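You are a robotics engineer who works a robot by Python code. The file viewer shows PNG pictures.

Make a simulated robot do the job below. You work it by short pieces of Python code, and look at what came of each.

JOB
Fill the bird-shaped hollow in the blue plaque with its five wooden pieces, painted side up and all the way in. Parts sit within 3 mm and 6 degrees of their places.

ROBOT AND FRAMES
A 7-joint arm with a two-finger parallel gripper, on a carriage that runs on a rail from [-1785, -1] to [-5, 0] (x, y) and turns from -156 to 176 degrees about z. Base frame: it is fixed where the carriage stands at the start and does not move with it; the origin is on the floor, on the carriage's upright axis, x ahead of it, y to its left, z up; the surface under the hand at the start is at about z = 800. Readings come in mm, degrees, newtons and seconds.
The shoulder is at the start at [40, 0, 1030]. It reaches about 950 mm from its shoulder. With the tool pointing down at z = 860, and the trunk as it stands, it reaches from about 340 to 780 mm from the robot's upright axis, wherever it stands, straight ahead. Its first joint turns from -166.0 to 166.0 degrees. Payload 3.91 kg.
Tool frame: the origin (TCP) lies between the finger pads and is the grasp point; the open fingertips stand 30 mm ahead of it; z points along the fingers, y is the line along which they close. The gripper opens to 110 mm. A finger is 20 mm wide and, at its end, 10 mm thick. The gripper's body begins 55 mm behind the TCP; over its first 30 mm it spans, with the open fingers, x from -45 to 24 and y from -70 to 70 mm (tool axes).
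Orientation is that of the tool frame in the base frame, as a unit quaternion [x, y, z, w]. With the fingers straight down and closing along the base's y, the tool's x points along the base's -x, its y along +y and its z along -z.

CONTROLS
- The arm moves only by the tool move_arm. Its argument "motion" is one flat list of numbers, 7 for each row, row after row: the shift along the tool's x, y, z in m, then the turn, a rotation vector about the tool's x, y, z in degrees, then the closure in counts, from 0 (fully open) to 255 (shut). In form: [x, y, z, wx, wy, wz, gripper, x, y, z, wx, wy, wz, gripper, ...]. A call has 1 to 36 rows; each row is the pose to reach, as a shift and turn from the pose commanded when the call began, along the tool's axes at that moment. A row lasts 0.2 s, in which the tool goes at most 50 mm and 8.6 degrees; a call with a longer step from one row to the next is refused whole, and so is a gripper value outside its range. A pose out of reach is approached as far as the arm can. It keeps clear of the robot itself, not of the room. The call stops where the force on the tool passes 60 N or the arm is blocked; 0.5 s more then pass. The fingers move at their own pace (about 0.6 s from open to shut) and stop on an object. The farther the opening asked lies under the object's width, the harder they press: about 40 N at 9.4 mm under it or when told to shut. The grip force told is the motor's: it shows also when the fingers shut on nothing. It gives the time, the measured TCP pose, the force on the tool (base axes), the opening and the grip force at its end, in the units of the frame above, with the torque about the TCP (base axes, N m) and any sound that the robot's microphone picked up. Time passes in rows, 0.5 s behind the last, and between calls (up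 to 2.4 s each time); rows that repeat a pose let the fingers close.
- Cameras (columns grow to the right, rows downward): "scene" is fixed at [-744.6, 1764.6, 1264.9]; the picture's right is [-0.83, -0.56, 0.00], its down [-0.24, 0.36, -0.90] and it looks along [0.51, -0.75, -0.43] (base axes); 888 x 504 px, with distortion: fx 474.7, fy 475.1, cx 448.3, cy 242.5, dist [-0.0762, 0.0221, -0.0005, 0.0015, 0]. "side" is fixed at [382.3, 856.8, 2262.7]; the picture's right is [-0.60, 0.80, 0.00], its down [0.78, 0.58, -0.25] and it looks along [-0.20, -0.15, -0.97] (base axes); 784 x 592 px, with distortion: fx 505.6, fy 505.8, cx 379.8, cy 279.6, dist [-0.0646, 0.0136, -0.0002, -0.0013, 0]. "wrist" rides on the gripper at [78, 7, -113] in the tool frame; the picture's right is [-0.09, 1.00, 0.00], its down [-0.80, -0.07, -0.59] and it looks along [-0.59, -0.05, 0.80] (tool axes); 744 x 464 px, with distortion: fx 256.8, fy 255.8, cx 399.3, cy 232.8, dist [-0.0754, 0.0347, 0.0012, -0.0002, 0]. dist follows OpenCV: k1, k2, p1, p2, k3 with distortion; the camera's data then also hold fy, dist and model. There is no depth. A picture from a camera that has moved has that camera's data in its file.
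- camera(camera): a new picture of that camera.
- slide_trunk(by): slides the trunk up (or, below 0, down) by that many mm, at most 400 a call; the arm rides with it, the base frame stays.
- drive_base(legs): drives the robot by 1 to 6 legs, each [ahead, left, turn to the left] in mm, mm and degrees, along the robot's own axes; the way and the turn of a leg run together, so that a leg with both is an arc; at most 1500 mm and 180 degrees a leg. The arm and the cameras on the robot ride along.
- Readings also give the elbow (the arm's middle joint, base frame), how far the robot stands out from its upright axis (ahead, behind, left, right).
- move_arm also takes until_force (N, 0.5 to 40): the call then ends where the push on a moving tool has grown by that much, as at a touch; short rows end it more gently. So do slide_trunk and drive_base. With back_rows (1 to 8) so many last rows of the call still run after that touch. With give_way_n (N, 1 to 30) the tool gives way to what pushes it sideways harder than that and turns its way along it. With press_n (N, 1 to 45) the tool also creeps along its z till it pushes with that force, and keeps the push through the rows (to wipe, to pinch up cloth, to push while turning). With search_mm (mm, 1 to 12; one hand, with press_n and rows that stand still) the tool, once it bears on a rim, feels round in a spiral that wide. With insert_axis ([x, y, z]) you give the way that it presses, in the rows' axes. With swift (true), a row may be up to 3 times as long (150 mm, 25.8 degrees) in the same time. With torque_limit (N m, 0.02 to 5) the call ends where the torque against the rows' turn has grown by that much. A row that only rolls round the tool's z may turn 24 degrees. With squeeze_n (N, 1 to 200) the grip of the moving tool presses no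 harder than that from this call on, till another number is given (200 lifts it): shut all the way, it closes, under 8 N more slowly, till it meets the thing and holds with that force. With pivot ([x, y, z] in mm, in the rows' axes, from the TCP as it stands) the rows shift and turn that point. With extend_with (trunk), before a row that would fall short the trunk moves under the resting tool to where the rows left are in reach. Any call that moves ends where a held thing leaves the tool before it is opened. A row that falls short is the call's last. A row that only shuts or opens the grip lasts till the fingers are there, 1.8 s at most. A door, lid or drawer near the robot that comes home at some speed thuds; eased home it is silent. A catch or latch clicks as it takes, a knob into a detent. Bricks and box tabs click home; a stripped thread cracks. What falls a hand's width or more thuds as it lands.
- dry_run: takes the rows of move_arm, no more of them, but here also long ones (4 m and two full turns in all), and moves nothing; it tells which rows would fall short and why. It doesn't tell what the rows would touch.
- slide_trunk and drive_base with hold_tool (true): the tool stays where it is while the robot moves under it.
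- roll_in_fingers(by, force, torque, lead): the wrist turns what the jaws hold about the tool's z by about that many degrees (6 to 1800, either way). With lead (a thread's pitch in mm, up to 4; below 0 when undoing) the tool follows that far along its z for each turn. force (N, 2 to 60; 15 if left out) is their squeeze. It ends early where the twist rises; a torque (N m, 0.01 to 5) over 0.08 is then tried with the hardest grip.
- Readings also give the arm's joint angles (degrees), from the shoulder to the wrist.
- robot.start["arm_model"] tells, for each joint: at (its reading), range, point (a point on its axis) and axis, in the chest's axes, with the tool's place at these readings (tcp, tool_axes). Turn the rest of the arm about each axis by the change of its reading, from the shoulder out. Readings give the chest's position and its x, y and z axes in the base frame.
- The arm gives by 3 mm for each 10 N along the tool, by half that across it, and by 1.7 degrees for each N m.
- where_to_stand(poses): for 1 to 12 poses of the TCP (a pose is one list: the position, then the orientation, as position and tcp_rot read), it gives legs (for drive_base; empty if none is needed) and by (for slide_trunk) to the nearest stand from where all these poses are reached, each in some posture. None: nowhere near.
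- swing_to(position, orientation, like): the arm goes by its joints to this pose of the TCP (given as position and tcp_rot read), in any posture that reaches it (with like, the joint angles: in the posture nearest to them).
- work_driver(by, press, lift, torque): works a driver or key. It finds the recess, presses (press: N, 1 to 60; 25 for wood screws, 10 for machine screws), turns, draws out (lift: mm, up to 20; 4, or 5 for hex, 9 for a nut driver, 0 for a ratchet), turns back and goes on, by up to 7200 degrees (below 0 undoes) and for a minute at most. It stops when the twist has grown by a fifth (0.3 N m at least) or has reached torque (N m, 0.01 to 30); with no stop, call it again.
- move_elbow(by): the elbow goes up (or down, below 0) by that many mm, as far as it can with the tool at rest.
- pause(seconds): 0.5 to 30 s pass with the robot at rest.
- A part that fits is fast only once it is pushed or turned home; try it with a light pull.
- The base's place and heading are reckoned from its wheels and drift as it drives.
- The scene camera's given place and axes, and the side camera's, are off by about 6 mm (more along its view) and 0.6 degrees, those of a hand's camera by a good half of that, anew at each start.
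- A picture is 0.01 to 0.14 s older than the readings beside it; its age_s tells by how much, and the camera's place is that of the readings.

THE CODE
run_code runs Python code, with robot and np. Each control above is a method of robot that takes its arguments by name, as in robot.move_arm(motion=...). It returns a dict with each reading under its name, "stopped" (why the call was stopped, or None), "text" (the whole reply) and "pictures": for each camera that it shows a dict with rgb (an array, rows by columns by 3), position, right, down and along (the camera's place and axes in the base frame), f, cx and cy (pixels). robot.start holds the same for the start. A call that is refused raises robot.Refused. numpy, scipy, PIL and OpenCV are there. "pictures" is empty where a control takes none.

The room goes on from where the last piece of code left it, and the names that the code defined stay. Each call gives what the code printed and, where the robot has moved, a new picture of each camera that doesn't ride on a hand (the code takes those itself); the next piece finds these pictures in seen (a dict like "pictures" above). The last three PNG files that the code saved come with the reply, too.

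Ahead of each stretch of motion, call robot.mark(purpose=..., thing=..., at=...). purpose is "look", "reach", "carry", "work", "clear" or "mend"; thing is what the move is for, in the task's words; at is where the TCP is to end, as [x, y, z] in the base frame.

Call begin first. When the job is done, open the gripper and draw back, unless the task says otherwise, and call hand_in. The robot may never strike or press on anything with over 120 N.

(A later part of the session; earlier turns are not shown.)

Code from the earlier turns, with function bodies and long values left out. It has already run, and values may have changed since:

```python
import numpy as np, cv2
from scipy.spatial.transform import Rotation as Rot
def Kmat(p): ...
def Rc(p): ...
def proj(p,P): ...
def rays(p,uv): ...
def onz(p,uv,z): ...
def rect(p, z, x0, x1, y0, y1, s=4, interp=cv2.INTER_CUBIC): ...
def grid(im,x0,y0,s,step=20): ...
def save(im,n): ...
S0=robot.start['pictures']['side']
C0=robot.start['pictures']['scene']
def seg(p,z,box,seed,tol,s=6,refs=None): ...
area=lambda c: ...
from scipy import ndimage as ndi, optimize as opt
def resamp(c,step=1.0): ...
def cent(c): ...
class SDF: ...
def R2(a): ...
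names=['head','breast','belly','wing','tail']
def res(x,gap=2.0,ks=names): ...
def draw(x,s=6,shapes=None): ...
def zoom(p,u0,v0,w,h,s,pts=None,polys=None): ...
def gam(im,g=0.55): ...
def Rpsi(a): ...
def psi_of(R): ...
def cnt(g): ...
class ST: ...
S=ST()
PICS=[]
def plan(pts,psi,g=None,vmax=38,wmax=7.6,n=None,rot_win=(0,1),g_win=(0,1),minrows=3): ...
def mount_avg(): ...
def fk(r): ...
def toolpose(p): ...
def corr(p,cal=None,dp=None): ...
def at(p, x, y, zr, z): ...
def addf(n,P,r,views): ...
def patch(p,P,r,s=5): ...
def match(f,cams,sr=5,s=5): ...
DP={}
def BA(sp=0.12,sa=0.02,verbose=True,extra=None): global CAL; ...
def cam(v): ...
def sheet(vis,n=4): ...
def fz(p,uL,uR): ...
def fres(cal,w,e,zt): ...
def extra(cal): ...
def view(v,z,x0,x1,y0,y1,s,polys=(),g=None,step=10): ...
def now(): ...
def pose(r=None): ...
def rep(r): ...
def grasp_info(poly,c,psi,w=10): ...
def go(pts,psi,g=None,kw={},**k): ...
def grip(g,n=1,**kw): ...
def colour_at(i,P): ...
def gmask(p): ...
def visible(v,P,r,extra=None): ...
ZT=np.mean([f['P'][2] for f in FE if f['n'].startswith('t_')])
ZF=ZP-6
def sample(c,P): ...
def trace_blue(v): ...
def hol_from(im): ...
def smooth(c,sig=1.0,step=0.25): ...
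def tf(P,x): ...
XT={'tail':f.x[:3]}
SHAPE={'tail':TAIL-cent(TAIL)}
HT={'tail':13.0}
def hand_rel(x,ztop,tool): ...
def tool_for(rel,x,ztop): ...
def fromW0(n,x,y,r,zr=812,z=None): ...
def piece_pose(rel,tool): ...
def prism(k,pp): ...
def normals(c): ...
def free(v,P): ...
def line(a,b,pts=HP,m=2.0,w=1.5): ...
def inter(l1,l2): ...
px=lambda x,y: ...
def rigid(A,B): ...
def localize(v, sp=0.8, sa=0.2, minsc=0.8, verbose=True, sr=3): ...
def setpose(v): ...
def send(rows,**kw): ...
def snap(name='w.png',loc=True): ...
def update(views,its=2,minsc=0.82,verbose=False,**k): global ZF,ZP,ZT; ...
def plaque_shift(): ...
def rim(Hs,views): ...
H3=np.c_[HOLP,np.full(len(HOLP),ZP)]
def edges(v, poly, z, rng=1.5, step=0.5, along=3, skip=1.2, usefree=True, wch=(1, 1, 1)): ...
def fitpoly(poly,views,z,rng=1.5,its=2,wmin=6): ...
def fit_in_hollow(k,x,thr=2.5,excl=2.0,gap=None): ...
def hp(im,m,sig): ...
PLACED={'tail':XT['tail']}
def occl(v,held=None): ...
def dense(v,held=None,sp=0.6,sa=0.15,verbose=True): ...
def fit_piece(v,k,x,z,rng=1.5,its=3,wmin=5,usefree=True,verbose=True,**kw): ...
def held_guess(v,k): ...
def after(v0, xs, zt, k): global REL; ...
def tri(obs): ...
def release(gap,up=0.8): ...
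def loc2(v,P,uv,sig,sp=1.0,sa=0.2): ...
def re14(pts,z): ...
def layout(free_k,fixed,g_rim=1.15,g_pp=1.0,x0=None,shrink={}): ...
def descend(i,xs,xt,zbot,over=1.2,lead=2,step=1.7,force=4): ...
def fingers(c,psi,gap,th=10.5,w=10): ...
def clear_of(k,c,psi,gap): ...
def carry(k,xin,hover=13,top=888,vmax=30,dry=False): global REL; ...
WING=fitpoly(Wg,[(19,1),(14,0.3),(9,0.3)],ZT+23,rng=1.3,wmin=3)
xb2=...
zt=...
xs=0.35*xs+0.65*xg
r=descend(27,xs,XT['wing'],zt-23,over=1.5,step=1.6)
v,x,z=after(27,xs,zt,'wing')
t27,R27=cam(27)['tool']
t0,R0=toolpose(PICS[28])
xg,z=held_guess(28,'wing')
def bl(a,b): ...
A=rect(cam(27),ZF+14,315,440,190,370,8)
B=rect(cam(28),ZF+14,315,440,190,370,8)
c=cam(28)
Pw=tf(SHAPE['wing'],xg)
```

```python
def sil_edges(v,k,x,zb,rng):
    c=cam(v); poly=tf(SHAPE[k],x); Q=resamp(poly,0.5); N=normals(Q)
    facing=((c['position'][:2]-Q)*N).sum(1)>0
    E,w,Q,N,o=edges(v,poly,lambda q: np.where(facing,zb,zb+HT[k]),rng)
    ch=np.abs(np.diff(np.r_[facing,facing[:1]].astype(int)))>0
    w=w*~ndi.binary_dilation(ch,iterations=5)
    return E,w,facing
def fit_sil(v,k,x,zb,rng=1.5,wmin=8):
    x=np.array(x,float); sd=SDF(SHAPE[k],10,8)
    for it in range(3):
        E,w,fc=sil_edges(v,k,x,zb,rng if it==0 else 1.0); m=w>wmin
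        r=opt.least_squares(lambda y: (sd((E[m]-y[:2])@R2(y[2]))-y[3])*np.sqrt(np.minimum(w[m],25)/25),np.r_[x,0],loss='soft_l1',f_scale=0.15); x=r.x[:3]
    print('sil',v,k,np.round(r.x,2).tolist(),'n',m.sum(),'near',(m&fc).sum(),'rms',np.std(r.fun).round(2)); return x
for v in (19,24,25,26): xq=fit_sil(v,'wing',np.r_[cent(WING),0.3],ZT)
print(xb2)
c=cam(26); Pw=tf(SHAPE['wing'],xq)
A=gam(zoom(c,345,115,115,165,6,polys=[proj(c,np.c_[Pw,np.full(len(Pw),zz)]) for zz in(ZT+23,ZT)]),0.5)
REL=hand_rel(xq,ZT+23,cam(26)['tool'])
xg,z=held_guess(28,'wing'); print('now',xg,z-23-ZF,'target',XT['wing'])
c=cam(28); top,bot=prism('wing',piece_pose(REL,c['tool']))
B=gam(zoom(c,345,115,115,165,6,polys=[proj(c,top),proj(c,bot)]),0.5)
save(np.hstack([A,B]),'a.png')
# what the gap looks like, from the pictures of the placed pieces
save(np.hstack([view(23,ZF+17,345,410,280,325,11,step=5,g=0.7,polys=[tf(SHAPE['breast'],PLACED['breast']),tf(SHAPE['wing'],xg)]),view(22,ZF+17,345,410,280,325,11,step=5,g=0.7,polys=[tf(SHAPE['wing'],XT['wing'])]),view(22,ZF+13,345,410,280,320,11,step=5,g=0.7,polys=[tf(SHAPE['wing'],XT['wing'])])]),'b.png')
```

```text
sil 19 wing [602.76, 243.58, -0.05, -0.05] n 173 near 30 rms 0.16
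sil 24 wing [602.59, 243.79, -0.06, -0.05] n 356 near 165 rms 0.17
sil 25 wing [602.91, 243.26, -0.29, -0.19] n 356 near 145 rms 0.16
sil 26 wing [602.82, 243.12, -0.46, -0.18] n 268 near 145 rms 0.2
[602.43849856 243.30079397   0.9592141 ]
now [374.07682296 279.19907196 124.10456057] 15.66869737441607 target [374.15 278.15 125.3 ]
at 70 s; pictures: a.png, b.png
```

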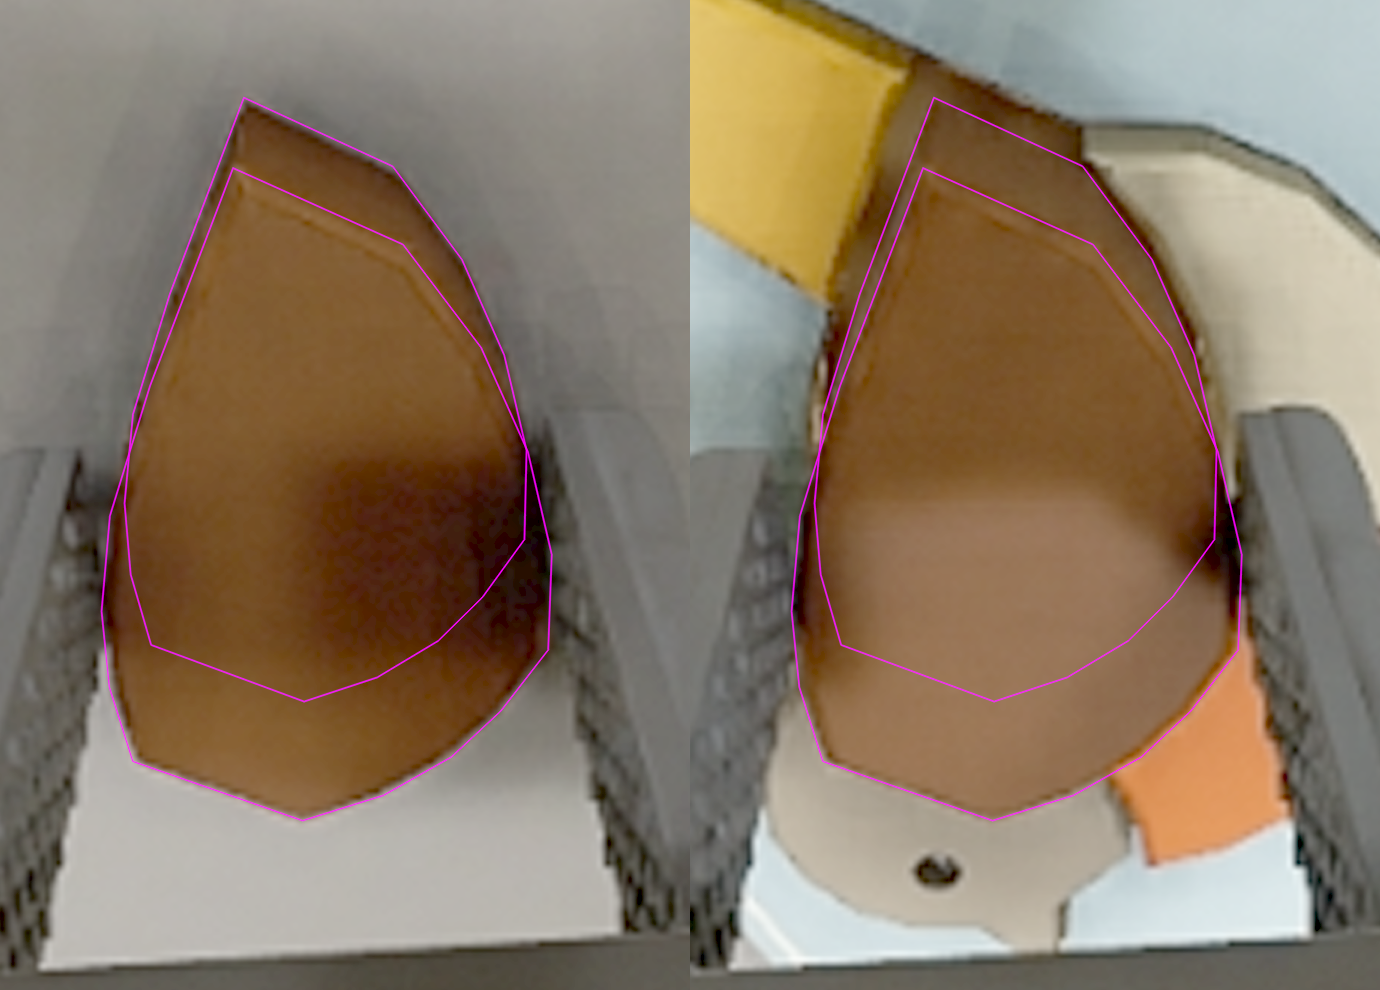

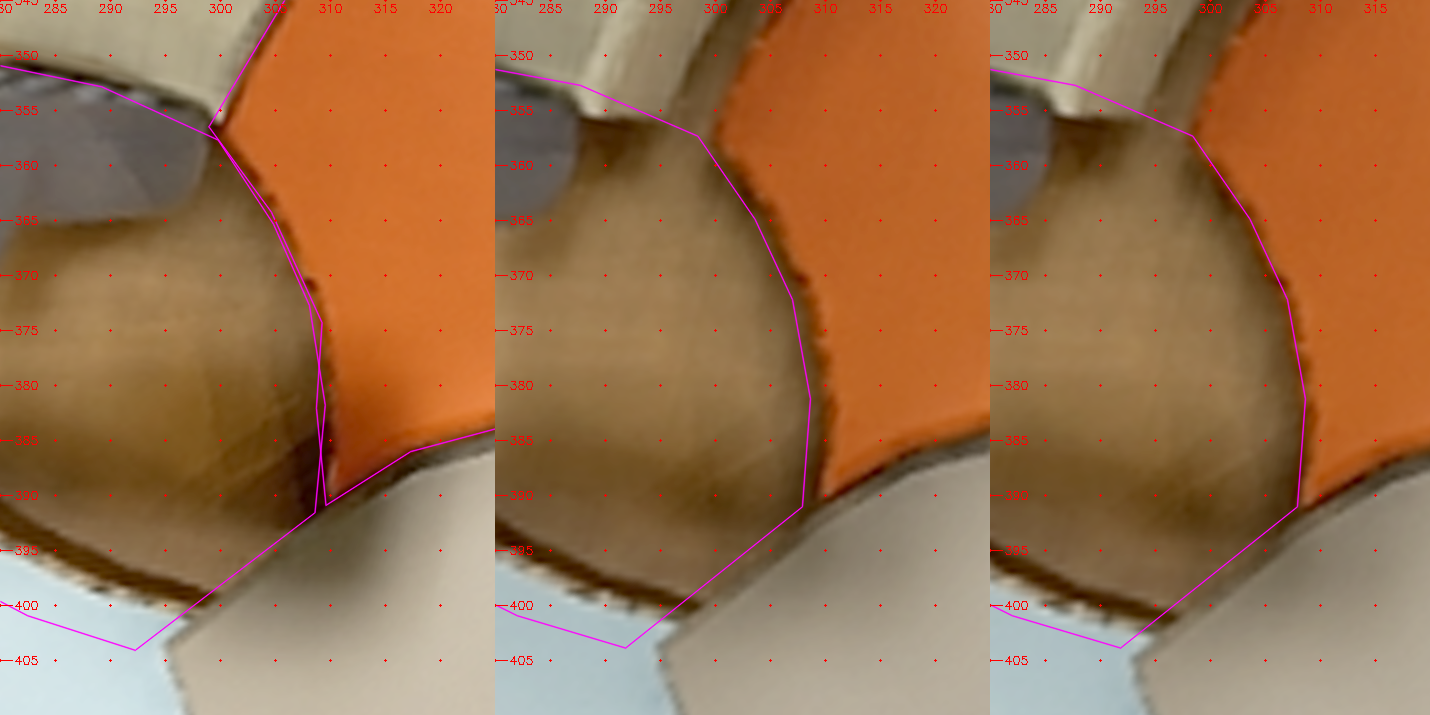

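```python
XT['wing']=np.array([374.15,278.3,125.25])
xs=xg.copy(); zt=z
t,R=cam(28)['tool']; S.tp=(t,R); dth=XT['wing'][2]-xs[2]
tip=t+R@[0,0,38]; d=R2(dth)@(tip[:2]-xs[:2])+XT['wing'][:2]-tip[:2]; dz=ZF-1.5-(zt-23); print(d,dth,dz)
rows=[]; n=11
for k in range(0,n+1): rows+=list(R.T@np.r_[d,dz*k/n]/1000)+list(R.T@np.array([0,0,dth]))+[S.g]
r=send(rows,until_force=5)
zr=0.5*(S.r['position'][2]+toolpose(S.pic)[0][2]) if r['stopped'] else t[2]+dz+1.3
S.tp=(np.r_[t[:2]+d,zr],Rot.from_euler('z',dth,degrees=True).as_matrix()@R)
v=snap(loc=False); xg,z=held_guess(v,'wing'); dense(v,('wing',xg,z-23),sp=1.0); xg,z=held_guess(v,'wing'); setpose(v)
print('wing',xg.round(2),'underside over floor',round(z-23-ZF,2))
c=cam(v); top,bot=prism('wing',piece_pose(REL,c['tool']))
save(np.hstack([gam(zoom(c,345,115,115,165,6),0.5),gam(zoom(c,345,115,115,165,6,polys=[proj(c,top),proj(c,H3)]),0.5)]),'a.png')
```

```text
[ 0.10857017 -0.92164925] 1.1454394332627373 -17.16869737441607
12 rows; cmd [372.9  276.34 856.66] psi 68.14
pos [372.68 274.78 858.94] psi 68.01 z-axis [ 0.      0.0034 -1.    ] | read [371.7, 275.2, 858.4] F [-0.1, 0.8, 0.6] T [0.0, 0.01, 0.03] gap 45.3 27.4 stop stopped in row 12: the force on the tool changed by as much as was asked; the commanded pose now lies on the row's line, as far along as the tool got q7 -10.9
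pic 29
dense 29 n 12946 tool [372.88 276.27 858.35] tip [372.99 276.41 828.35] psi 67.96 [ 0.0037  0.0047 -1.    ] seen-cmd [-0.02 -0.08 -0.32  0.01 -0.01 -0.17] sd [0.03 0.04 0.05 0.04 0.04 0.01] res 0.027
wing [374.13 278.23 125.08] underside over floor 0.18
at 73 s; pictures: scene, side, w.png, a.png
```

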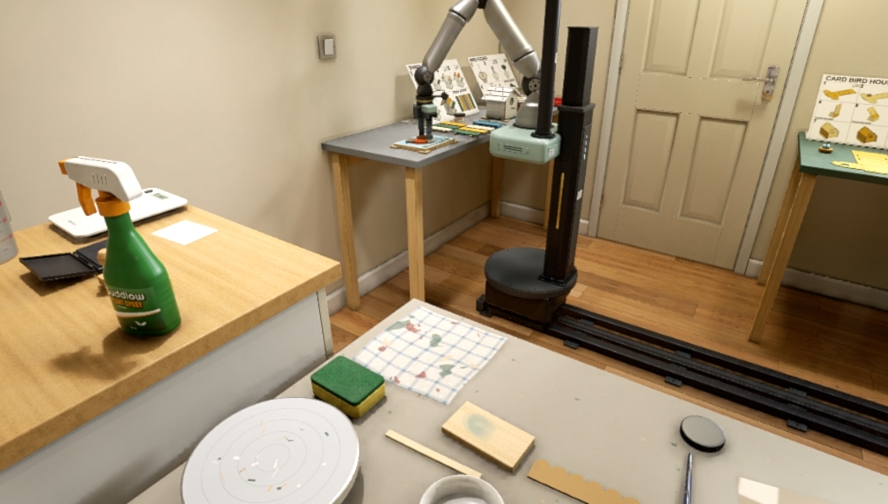

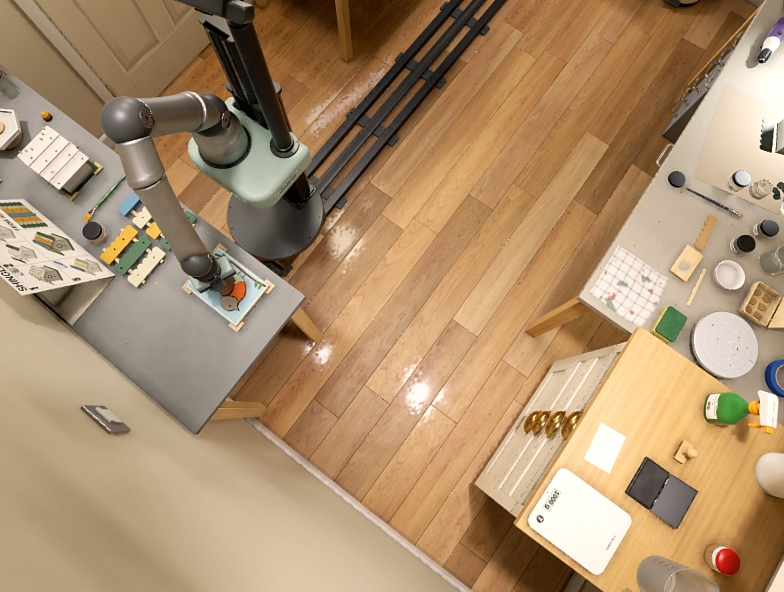

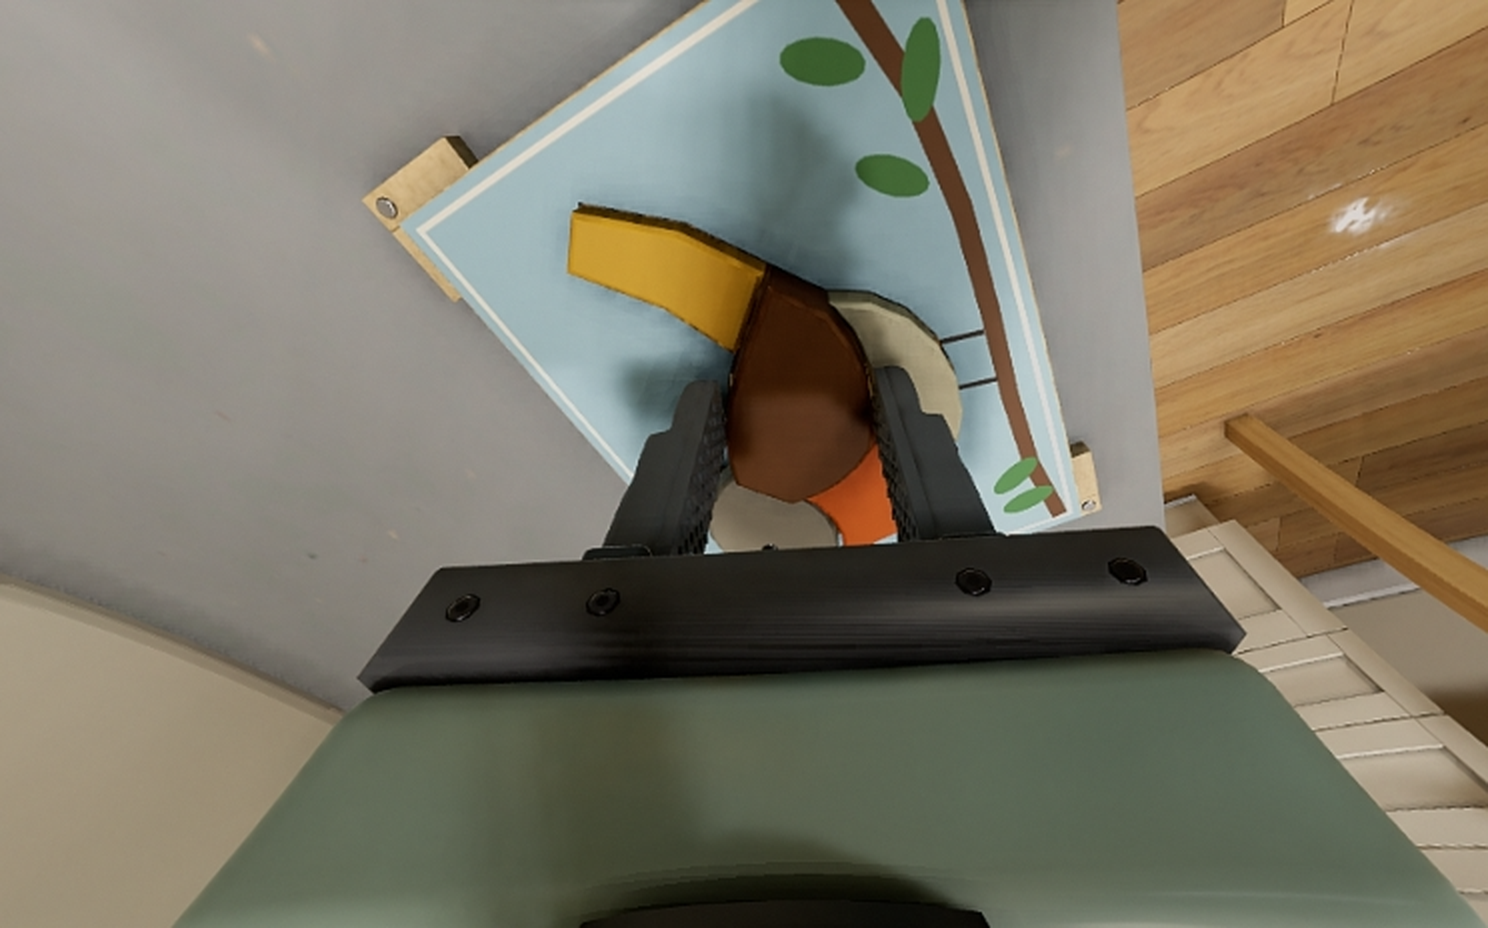

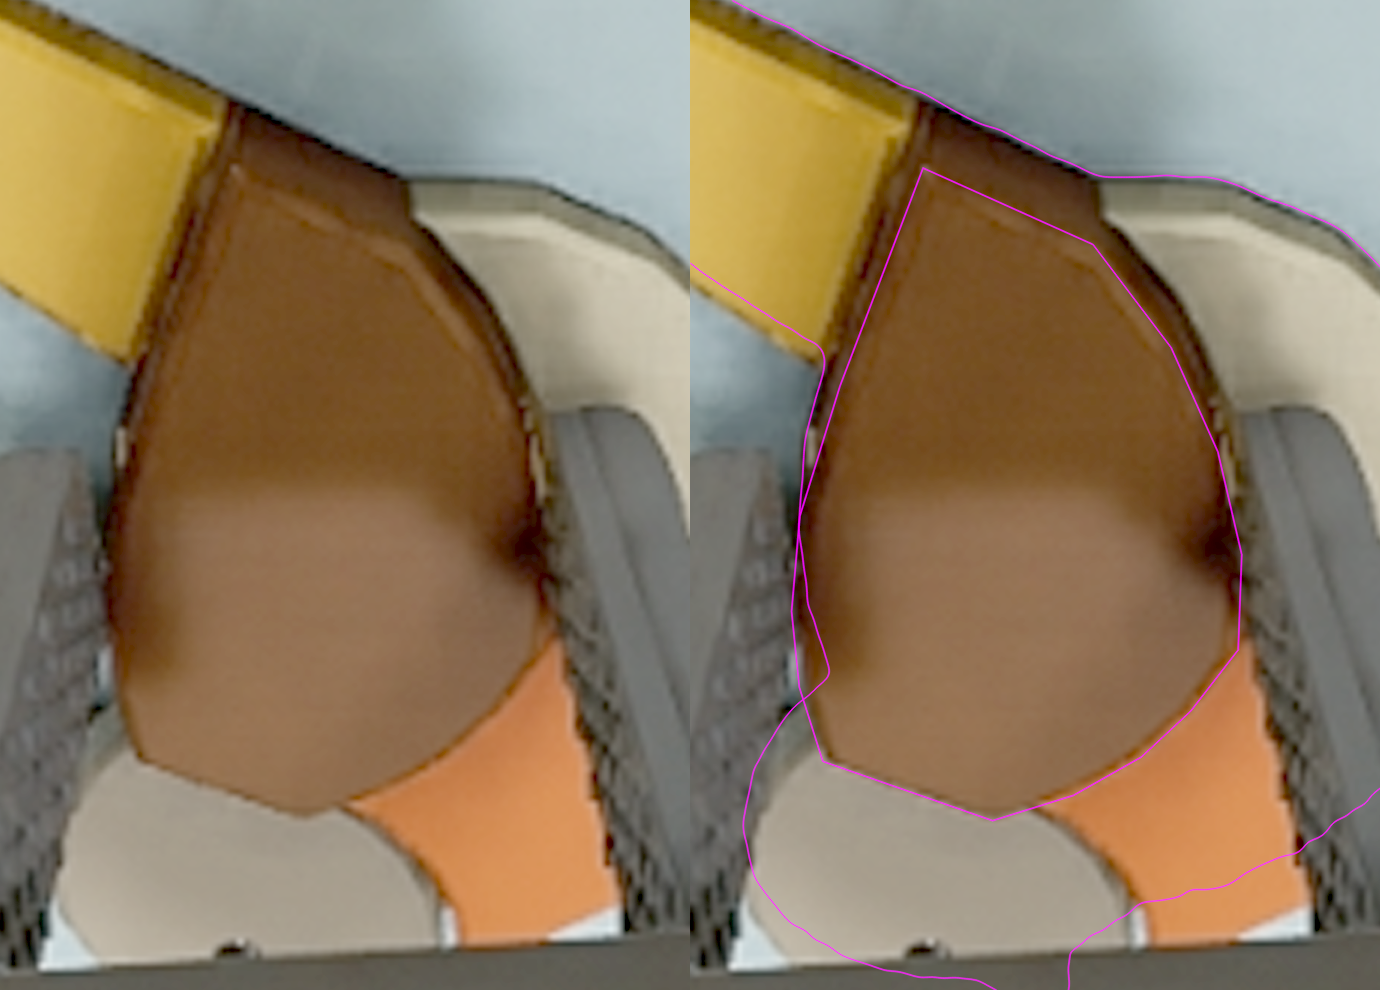

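```python
PLACED['wing']=xg.copy()
p,_=pose()
robot.mark(purpose='clear',thing='wing piece',at=[380,295,975])
r=release(54,0.7); p,_=pose()
r=go([[p[0],p[1],890],[380,295,975]],68,0,vmax=30,g_win=(0.35,0.9))
i=snap(loc=False); dense(i,None,sp=1.5)
fin={}
for k in names: fin[k]=fit_piece(i,k,PLACED[k],ZF+HT[k],rng=1.2,verbose=False); print(k,fin[k].round(2),'planned',XT[k].round(2))
c=cam(i)
pl=[proj(c,np.c_[tf(SHAPE[k],PLACED[k]),np.full(len(SHAPE[k]),ZF+HT[k])]) for k in names]; a=np.vstack(pl); u0,v0=a.min(0)-15; w,h=np.ptp(a,axis=0)+30
s=min(700/w,1000/h)
save(np.hstack([zoom(c,u0,v0,w,h,s),zoom(c,u0,v0,w,h,s,polys=pl)]),'a.png')
```

```text
1 rows; cmd [372.88 276.27 859.05] psi 67.96
pos [372.22 275.25 859.58] psi 68.00 z-axis [-6.0e-04  1.5e-03 -1.0e+00] | read [371.1, 275.0, 859.5] F [0.3, -0.2, -0.1] T [0.01, 0.0, -0.01] gap 53.7 0.1 stop None q7 -10.9
6 rows; cmd [380. 295. 975.] psi 68.00
pos [380.69 292.56 975.88] psi 67.99 z-axis [-0.001   0.0016 -1.    ] | read [379.6, 294.6, 974.8] F [-0.4, -0.7, 0.0] T [0.0, -0.02, 0.03] gap 110.1 0.1 stop None q7 -17.0
pic 30
dense 30 n 15789 tool [380.87 294.12 975.18] tip [380.79 294.19 945.18] psi 67.99 [-0.0027  0.0023 -1.    ] seen-cmd [ 0.87 -0.88  0.18  0.13  0.15 -0.01] sd [0.04 0.2  0.08 0.07 0.01 0.01] res 0.02
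head [408.36 323.8  -78.59] planned [407.25 323.29 -78.62]
breast [ 362.45  322.5  -147.65] planned [ 362.85  322.45 -147.6 ]
belly [339.57 285.77 -44.32] planned [339.8 285.8 -44.5]
wing [373.95 278.85 125.58] planned [374.15 278.3  125.25]
tail [386.99 227.02  73.93] planned [387.13 227.63  75.45]
at 76 s; pictures: scene, side, w.png, a.png
```

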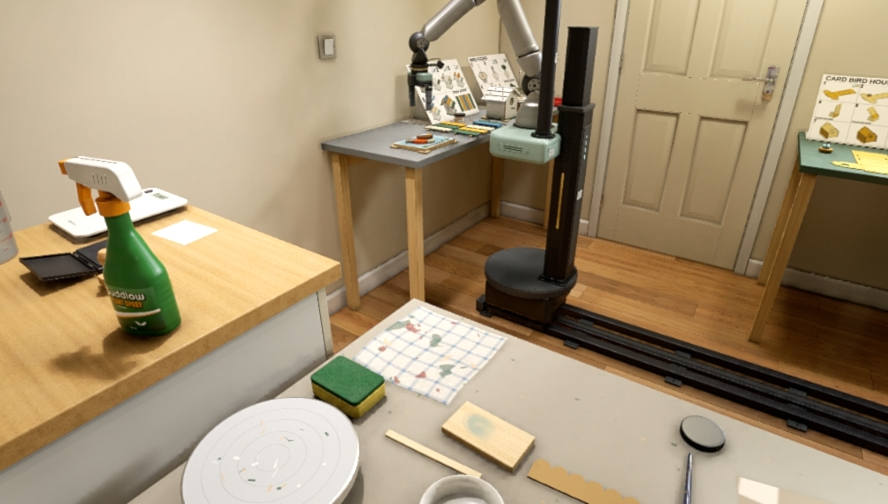

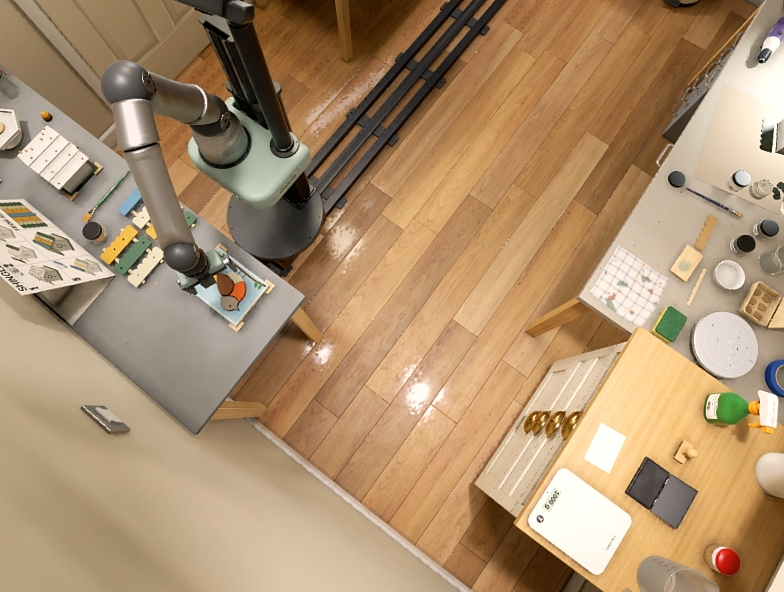

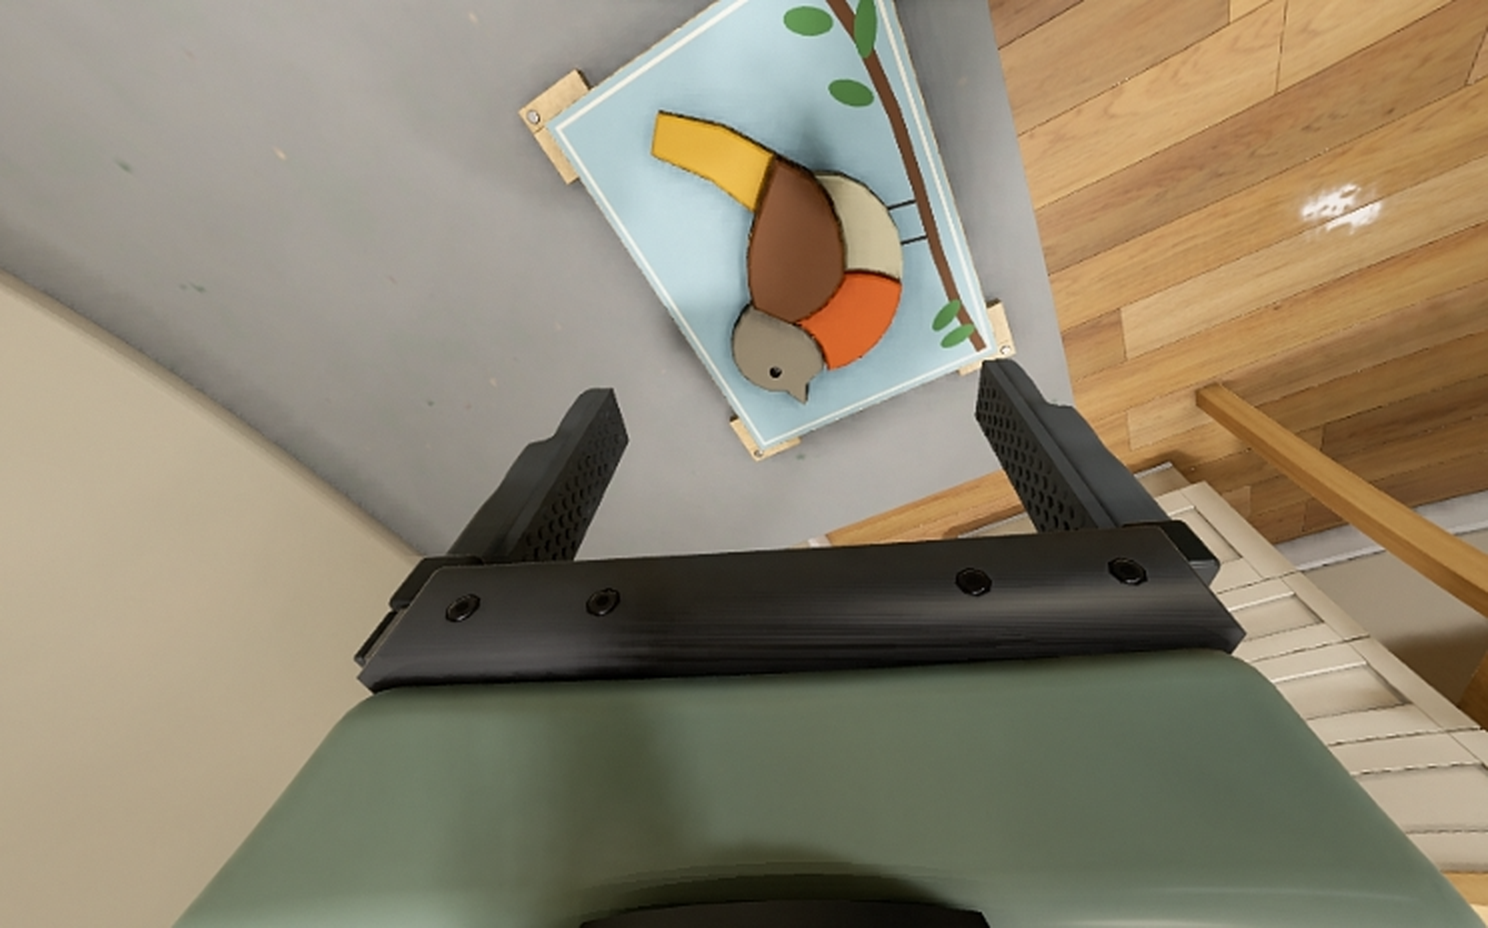

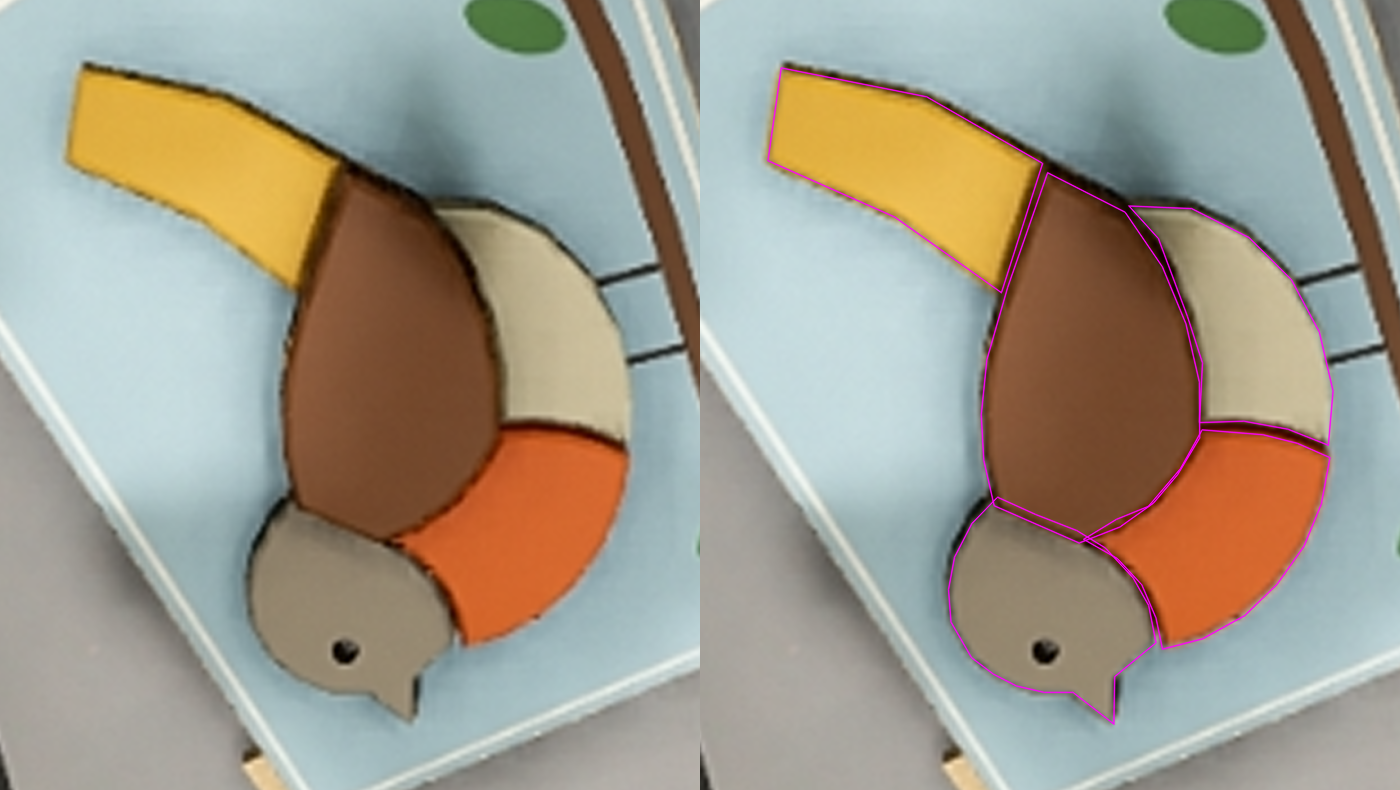

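```python
C2=seen['scene']; S2=seen['side']
save(np.vstack([zoom(C0,380,120,90,40,14),zoom(C2,380,120,90,40,14)]),'a.png')
save(np.hstack([zoom(S0,0,90,320,350,2.2),zoom(S2,0,90,320,350,2.2)]),'b.png')
```

```text
at 76 s; pictures: a.png, b.png
```

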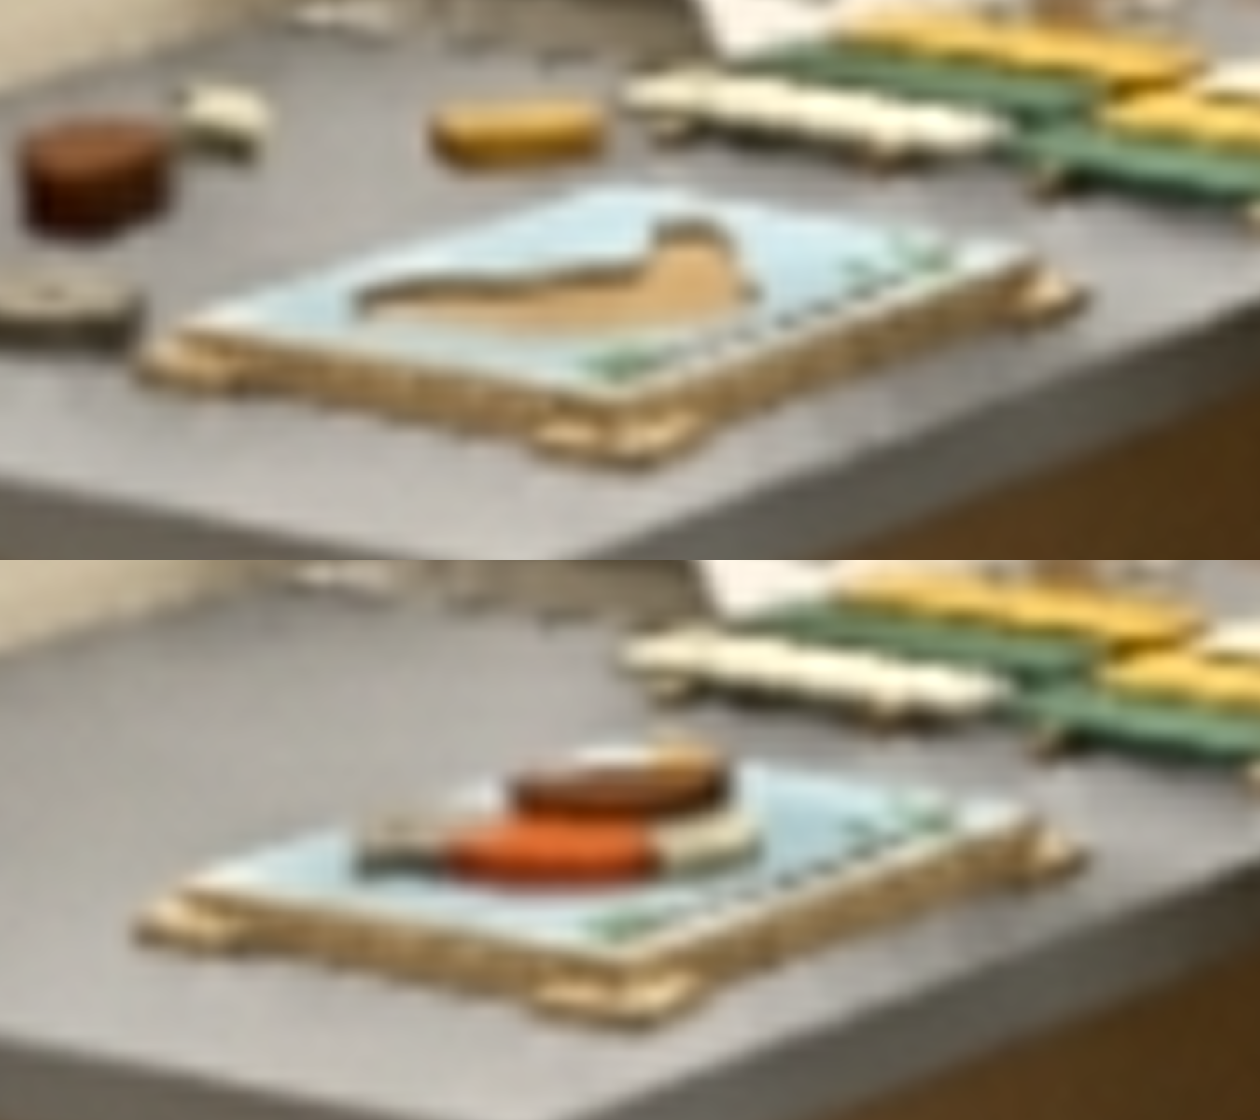

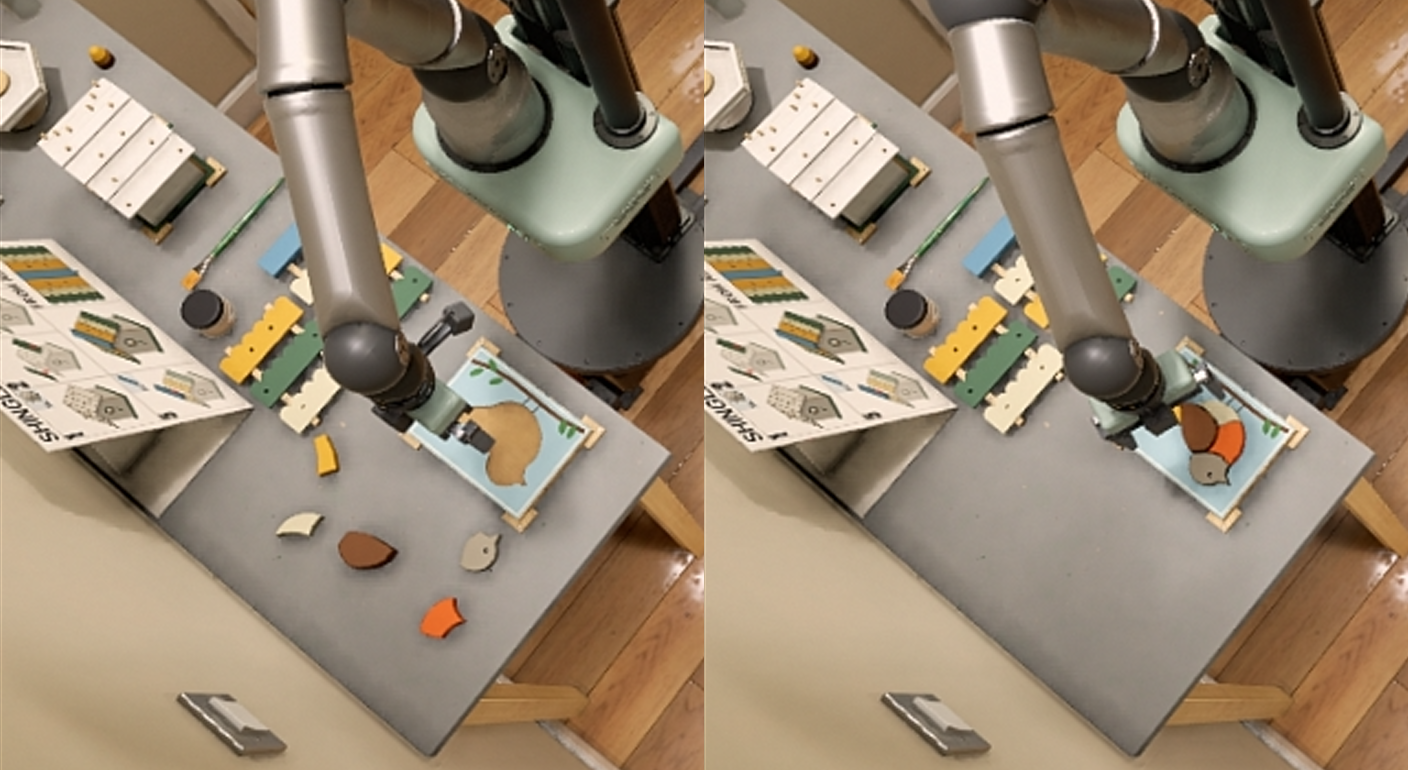

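Request:
hand_in()

```text
Handed in.
```

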